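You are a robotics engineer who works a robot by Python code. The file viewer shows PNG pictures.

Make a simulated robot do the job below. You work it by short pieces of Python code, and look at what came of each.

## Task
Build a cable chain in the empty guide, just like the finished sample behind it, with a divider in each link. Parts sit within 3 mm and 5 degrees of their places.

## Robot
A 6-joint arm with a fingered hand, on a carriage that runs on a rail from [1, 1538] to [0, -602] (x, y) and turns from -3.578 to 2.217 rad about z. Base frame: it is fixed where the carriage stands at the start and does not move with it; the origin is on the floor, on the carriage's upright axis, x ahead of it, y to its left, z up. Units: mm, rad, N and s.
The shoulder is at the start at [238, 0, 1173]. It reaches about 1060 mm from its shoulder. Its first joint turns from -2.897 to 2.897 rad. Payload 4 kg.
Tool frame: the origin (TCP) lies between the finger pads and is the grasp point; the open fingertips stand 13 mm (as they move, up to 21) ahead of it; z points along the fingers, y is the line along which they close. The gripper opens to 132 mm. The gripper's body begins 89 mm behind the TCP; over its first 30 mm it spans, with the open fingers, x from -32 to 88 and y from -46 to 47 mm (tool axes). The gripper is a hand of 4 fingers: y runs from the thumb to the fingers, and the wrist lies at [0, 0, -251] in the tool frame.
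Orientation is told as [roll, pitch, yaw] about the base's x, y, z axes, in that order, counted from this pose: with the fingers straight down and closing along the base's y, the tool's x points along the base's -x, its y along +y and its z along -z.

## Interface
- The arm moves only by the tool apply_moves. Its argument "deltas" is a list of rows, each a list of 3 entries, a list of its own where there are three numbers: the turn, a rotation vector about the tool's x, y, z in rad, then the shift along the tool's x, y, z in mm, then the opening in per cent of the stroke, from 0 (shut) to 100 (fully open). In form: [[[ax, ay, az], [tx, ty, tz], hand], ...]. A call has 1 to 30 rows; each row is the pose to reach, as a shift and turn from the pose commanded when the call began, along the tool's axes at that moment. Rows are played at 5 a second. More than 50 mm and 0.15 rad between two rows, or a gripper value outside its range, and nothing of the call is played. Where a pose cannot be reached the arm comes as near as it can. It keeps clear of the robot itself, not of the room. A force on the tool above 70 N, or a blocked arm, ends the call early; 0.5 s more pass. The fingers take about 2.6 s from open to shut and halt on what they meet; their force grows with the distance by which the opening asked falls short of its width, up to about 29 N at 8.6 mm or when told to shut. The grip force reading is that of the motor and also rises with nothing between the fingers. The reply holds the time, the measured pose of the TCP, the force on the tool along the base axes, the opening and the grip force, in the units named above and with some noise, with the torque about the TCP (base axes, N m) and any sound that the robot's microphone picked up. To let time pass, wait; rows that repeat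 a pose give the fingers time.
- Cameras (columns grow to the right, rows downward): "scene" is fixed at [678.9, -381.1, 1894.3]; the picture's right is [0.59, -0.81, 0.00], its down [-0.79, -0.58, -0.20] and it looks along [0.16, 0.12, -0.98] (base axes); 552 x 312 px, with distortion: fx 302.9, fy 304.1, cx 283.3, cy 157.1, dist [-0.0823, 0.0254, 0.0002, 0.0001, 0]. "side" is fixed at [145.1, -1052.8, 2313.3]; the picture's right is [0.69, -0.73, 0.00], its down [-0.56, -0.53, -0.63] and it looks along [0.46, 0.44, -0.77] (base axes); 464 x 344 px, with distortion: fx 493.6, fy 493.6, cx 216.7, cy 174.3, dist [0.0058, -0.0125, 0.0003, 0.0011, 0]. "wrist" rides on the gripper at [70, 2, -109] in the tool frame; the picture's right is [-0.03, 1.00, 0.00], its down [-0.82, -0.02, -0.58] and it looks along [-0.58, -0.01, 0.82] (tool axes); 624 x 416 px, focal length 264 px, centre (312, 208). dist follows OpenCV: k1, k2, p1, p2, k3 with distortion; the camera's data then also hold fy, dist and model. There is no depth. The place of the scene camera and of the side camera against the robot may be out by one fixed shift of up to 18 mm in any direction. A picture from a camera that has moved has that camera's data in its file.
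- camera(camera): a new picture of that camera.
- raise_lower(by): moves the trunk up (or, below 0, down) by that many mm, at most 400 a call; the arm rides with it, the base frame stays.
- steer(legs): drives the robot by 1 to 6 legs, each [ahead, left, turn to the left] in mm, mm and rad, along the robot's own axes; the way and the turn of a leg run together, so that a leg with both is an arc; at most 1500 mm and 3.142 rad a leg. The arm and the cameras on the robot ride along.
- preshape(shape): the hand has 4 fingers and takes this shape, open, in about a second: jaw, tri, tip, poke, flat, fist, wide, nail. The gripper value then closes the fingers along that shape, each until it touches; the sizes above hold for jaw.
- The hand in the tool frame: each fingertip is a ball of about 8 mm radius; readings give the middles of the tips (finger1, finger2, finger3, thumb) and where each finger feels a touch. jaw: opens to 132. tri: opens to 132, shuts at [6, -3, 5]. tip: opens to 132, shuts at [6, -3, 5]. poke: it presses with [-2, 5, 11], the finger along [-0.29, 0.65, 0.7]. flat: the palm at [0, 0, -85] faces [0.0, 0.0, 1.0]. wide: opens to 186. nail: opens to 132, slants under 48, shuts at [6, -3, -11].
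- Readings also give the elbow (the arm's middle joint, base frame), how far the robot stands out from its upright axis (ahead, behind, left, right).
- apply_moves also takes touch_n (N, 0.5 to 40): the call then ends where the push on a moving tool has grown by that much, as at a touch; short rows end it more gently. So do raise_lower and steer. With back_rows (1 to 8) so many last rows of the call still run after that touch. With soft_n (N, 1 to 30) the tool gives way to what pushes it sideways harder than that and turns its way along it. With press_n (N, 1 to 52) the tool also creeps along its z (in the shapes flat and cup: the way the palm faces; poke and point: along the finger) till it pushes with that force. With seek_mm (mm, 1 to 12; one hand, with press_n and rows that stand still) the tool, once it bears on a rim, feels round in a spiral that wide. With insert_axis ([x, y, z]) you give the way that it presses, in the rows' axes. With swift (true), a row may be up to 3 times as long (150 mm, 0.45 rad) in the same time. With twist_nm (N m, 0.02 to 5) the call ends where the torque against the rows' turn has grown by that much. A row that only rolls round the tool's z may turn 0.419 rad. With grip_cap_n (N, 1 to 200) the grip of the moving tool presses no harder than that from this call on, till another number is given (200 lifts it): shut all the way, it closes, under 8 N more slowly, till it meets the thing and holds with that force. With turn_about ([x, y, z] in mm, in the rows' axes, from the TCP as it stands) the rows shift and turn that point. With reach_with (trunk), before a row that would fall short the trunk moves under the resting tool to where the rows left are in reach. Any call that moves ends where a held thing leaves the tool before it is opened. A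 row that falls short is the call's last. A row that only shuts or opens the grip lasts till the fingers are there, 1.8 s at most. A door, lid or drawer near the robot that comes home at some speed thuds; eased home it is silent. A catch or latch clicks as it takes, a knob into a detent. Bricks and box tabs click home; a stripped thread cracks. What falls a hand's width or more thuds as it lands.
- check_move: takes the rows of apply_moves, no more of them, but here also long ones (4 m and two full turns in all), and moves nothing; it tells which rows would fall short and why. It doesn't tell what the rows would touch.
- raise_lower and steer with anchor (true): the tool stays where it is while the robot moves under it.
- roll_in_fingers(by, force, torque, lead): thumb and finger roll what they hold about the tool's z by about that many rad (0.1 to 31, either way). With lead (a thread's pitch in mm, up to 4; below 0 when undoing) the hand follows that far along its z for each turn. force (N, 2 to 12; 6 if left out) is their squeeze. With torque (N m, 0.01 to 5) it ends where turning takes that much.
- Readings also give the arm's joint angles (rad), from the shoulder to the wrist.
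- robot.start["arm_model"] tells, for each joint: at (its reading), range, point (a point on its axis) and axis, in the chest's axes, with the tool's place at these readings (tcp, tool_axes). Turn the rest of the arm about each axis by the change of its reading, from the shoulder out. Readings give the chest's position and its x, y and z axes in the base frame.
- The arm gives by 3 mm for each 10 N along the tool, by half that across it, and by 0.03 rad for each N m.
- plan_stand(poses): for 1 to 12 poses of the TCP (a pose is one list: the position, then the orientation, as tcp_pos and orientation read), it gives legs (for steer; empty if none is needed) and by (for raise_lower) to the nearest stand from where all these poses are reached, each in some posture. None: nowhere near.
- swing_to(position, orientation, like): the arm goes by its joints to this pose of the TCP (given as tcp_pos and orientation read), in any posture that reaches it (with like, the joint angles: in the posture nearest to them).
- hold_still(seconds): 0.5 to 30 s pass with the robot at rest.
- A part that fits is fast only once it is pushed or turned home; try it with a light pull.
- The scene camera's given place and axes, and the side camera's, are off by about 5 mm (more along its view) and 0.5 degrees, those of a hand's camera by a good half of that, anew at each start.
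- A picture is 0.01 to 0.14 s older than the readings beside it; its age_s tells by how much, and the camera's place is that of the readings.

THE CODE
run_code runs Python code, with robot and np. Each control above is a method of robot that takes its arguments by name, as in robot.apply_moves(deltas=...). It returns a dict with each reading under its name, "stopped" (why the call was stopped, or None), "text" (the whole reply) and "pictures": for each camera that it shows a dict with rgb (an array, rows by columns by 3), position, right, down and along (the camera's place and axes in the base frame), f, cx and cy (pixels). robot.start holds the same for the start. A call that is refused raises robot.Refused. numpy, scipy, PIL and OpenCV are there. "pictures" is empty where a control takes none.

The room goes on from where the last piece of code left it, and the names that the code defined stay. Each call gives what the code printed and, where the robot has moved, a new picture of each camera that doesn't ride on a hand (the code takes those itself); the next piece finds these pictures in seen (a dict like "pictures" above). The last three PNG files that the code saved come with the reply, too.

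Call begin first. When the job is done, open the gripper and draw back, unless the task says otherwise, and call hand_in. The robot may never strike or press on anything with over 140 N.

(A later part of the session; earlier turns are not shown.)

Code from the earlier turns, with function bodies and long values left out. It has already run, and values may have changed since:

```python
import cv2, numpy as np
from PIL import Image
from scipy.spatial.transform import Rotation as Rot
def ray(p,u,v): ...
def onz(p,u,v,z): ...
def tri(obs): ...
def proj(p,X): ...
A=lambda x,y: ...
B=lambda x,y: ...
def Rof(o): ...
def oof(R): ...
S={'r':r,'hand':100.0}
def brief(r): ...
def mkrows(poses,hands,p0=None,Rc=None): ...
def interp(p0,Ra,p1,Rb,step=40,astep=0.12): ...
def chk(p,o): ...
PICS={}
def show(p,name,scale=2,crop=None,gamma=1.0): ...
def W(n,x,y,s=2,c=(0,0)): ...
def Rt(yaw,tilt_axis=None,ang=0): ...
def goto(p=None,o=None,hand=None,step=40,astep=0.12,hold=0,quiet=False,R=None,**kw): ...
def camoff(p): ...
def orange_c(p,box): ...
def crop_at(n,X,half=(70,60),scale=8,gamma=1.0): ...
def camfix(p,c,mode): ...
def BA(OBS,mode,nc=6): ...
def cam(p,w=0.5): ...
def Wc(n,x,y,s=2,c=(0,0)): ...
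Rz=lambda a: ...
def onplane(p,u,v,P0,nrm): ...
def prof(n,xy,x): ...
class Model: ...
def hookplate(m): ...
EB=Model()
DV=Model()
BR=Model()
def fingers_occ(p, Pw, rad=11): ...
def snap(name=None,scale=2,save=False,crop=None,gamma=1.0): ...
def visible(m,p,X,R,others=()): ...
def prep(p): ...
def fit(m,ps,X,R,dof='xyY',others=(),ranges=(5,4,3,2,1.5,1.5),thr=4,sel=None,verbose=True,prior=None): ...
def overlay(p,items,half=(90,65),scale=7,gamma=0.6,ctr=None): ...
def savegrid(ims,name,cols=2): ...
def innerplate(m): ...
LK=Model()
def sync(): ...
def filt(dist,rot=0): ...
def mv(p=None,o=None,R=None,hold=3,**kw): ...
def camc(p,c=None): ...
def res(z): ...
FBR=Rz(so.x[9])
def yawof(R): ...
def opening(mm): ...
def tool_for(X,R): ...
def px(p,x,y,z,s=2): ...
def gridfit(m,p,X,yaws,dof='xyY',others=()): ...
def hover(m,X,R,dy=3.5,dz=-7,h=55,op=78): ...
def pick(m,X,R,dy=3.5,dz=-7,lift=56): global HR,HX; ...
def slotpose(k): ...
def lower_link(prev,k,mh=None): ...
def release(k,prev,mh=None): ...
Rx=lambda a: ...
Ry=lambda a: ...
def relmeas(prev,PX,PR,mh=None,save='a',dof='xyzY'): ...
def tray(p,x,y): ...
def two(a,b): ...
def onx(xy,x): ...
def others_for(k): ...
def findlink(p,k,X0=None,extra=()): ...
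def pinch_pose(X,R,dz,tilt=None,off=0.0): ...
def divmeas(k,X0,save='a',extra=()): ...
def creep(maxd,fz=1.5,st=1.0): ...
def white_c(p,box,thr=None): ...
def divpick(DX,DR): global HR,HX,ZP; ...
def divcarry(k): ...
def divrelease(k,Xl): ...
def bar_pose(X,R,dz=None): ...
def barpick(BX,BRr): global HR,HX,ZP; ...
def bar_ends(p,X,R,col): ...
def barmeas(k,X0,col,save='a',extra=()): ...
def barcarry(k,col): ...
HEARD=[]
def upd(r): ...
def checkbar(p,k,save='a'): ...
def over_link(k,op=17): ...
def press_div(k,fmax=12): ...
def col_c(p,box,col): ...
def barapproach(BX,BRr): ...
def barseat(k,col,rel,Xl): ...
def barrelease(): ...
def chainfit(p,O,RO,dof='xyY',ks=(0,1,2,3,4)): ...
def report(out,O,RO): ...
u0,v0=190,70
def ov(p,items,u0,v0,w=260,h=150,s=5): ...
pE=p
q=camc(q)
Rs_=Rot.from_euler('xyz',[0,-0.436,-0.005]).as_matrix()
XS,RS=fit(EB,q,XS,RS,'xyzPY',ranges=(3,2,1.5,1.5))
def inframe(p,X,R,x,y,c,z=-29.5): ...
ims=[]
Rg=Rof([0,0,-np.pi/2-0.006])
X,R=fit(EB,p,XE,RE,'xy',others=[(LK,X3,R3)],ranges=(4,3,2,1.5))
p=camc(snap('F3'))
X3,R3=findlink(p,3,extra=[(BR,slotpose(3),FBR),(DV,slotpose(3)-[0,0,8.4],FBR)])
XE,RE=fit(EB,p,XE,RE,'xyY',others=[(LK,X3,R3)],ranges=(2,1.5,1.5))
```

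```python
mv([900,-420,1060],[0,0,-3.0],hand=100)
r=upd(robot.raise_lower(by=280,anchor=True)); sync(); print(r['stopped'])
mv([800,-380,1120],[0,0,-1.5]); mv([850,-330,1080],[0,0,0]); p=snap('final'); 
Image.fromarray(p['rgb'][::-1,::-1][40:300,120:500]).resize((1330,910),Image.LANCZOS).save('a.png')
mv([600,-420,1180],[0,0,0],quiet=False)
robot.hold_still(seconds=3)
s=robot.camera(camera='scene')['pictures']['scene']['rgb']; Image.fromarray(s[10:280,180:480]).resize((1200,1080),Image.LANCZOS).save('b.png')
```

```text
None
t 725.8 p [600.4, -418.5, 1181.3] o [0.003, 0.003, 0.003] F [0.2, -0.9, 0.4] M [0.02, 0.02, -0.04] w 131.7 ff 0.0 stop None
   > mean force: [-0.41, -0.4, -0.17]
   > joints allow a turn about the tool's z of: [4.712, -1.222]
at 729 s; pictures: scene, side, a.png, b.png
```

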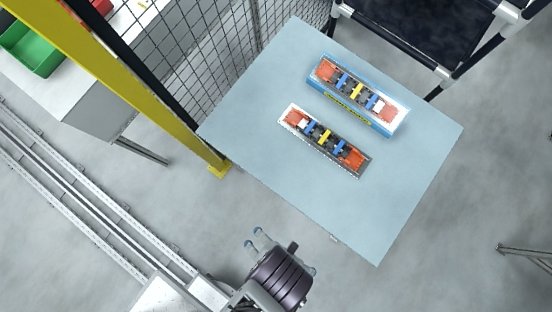

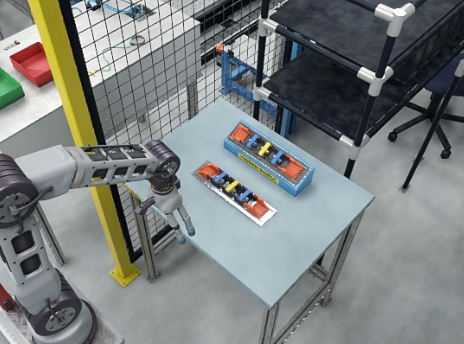

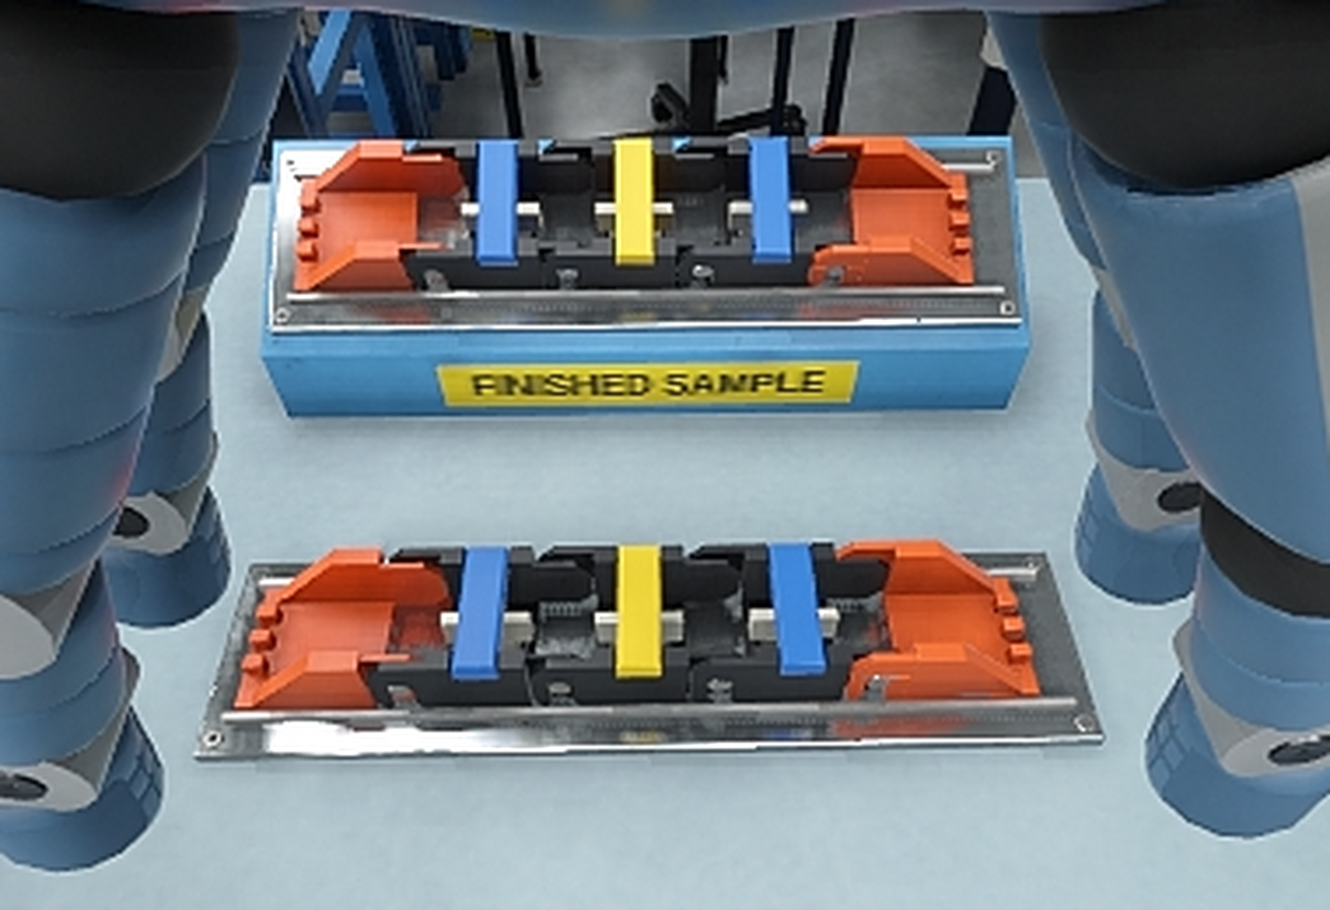

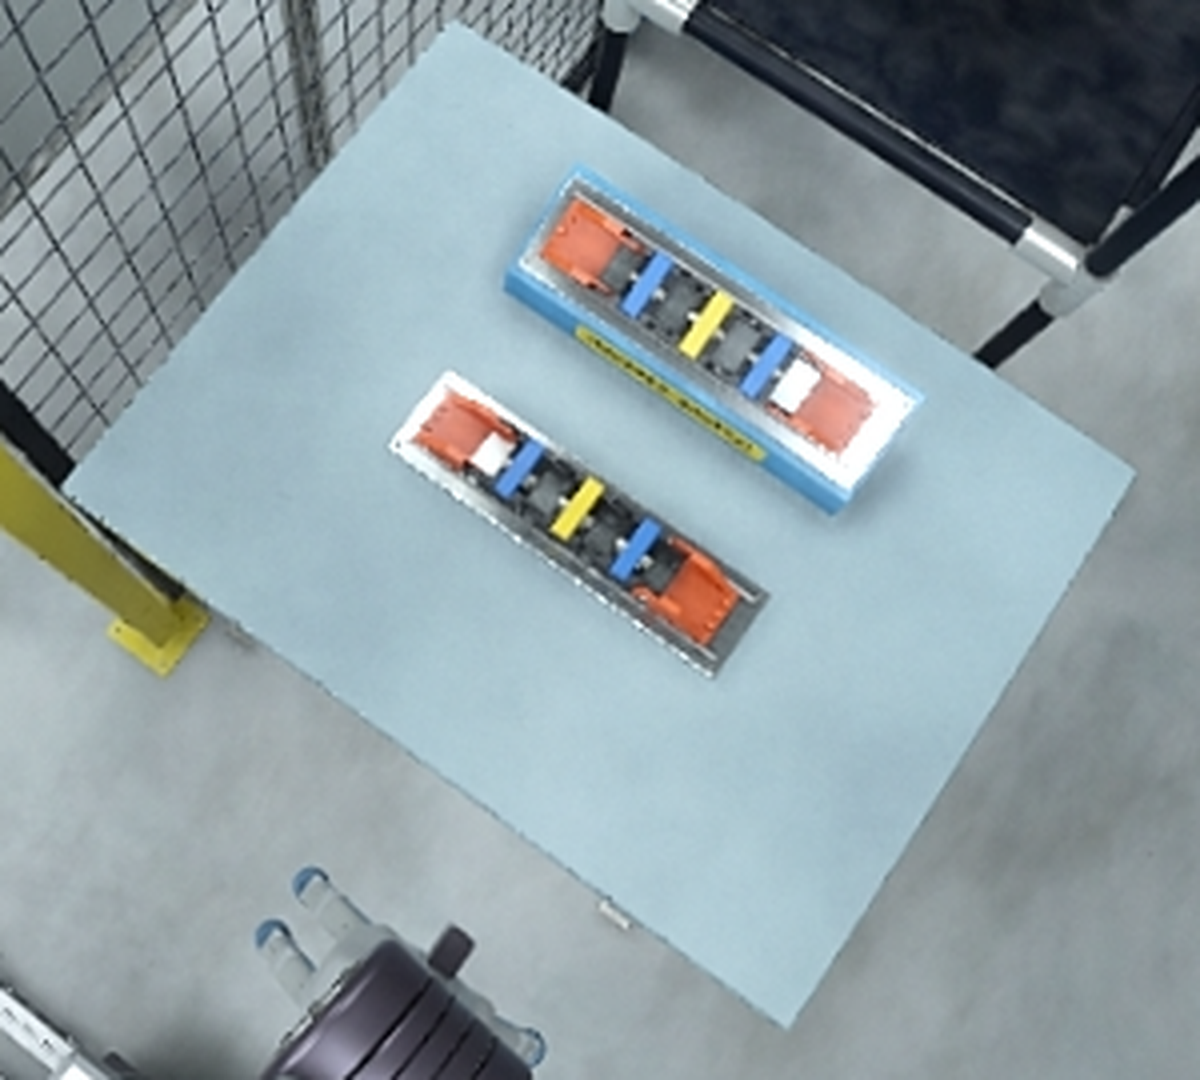

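Request:
hand_in()

```text
Handed in.
```

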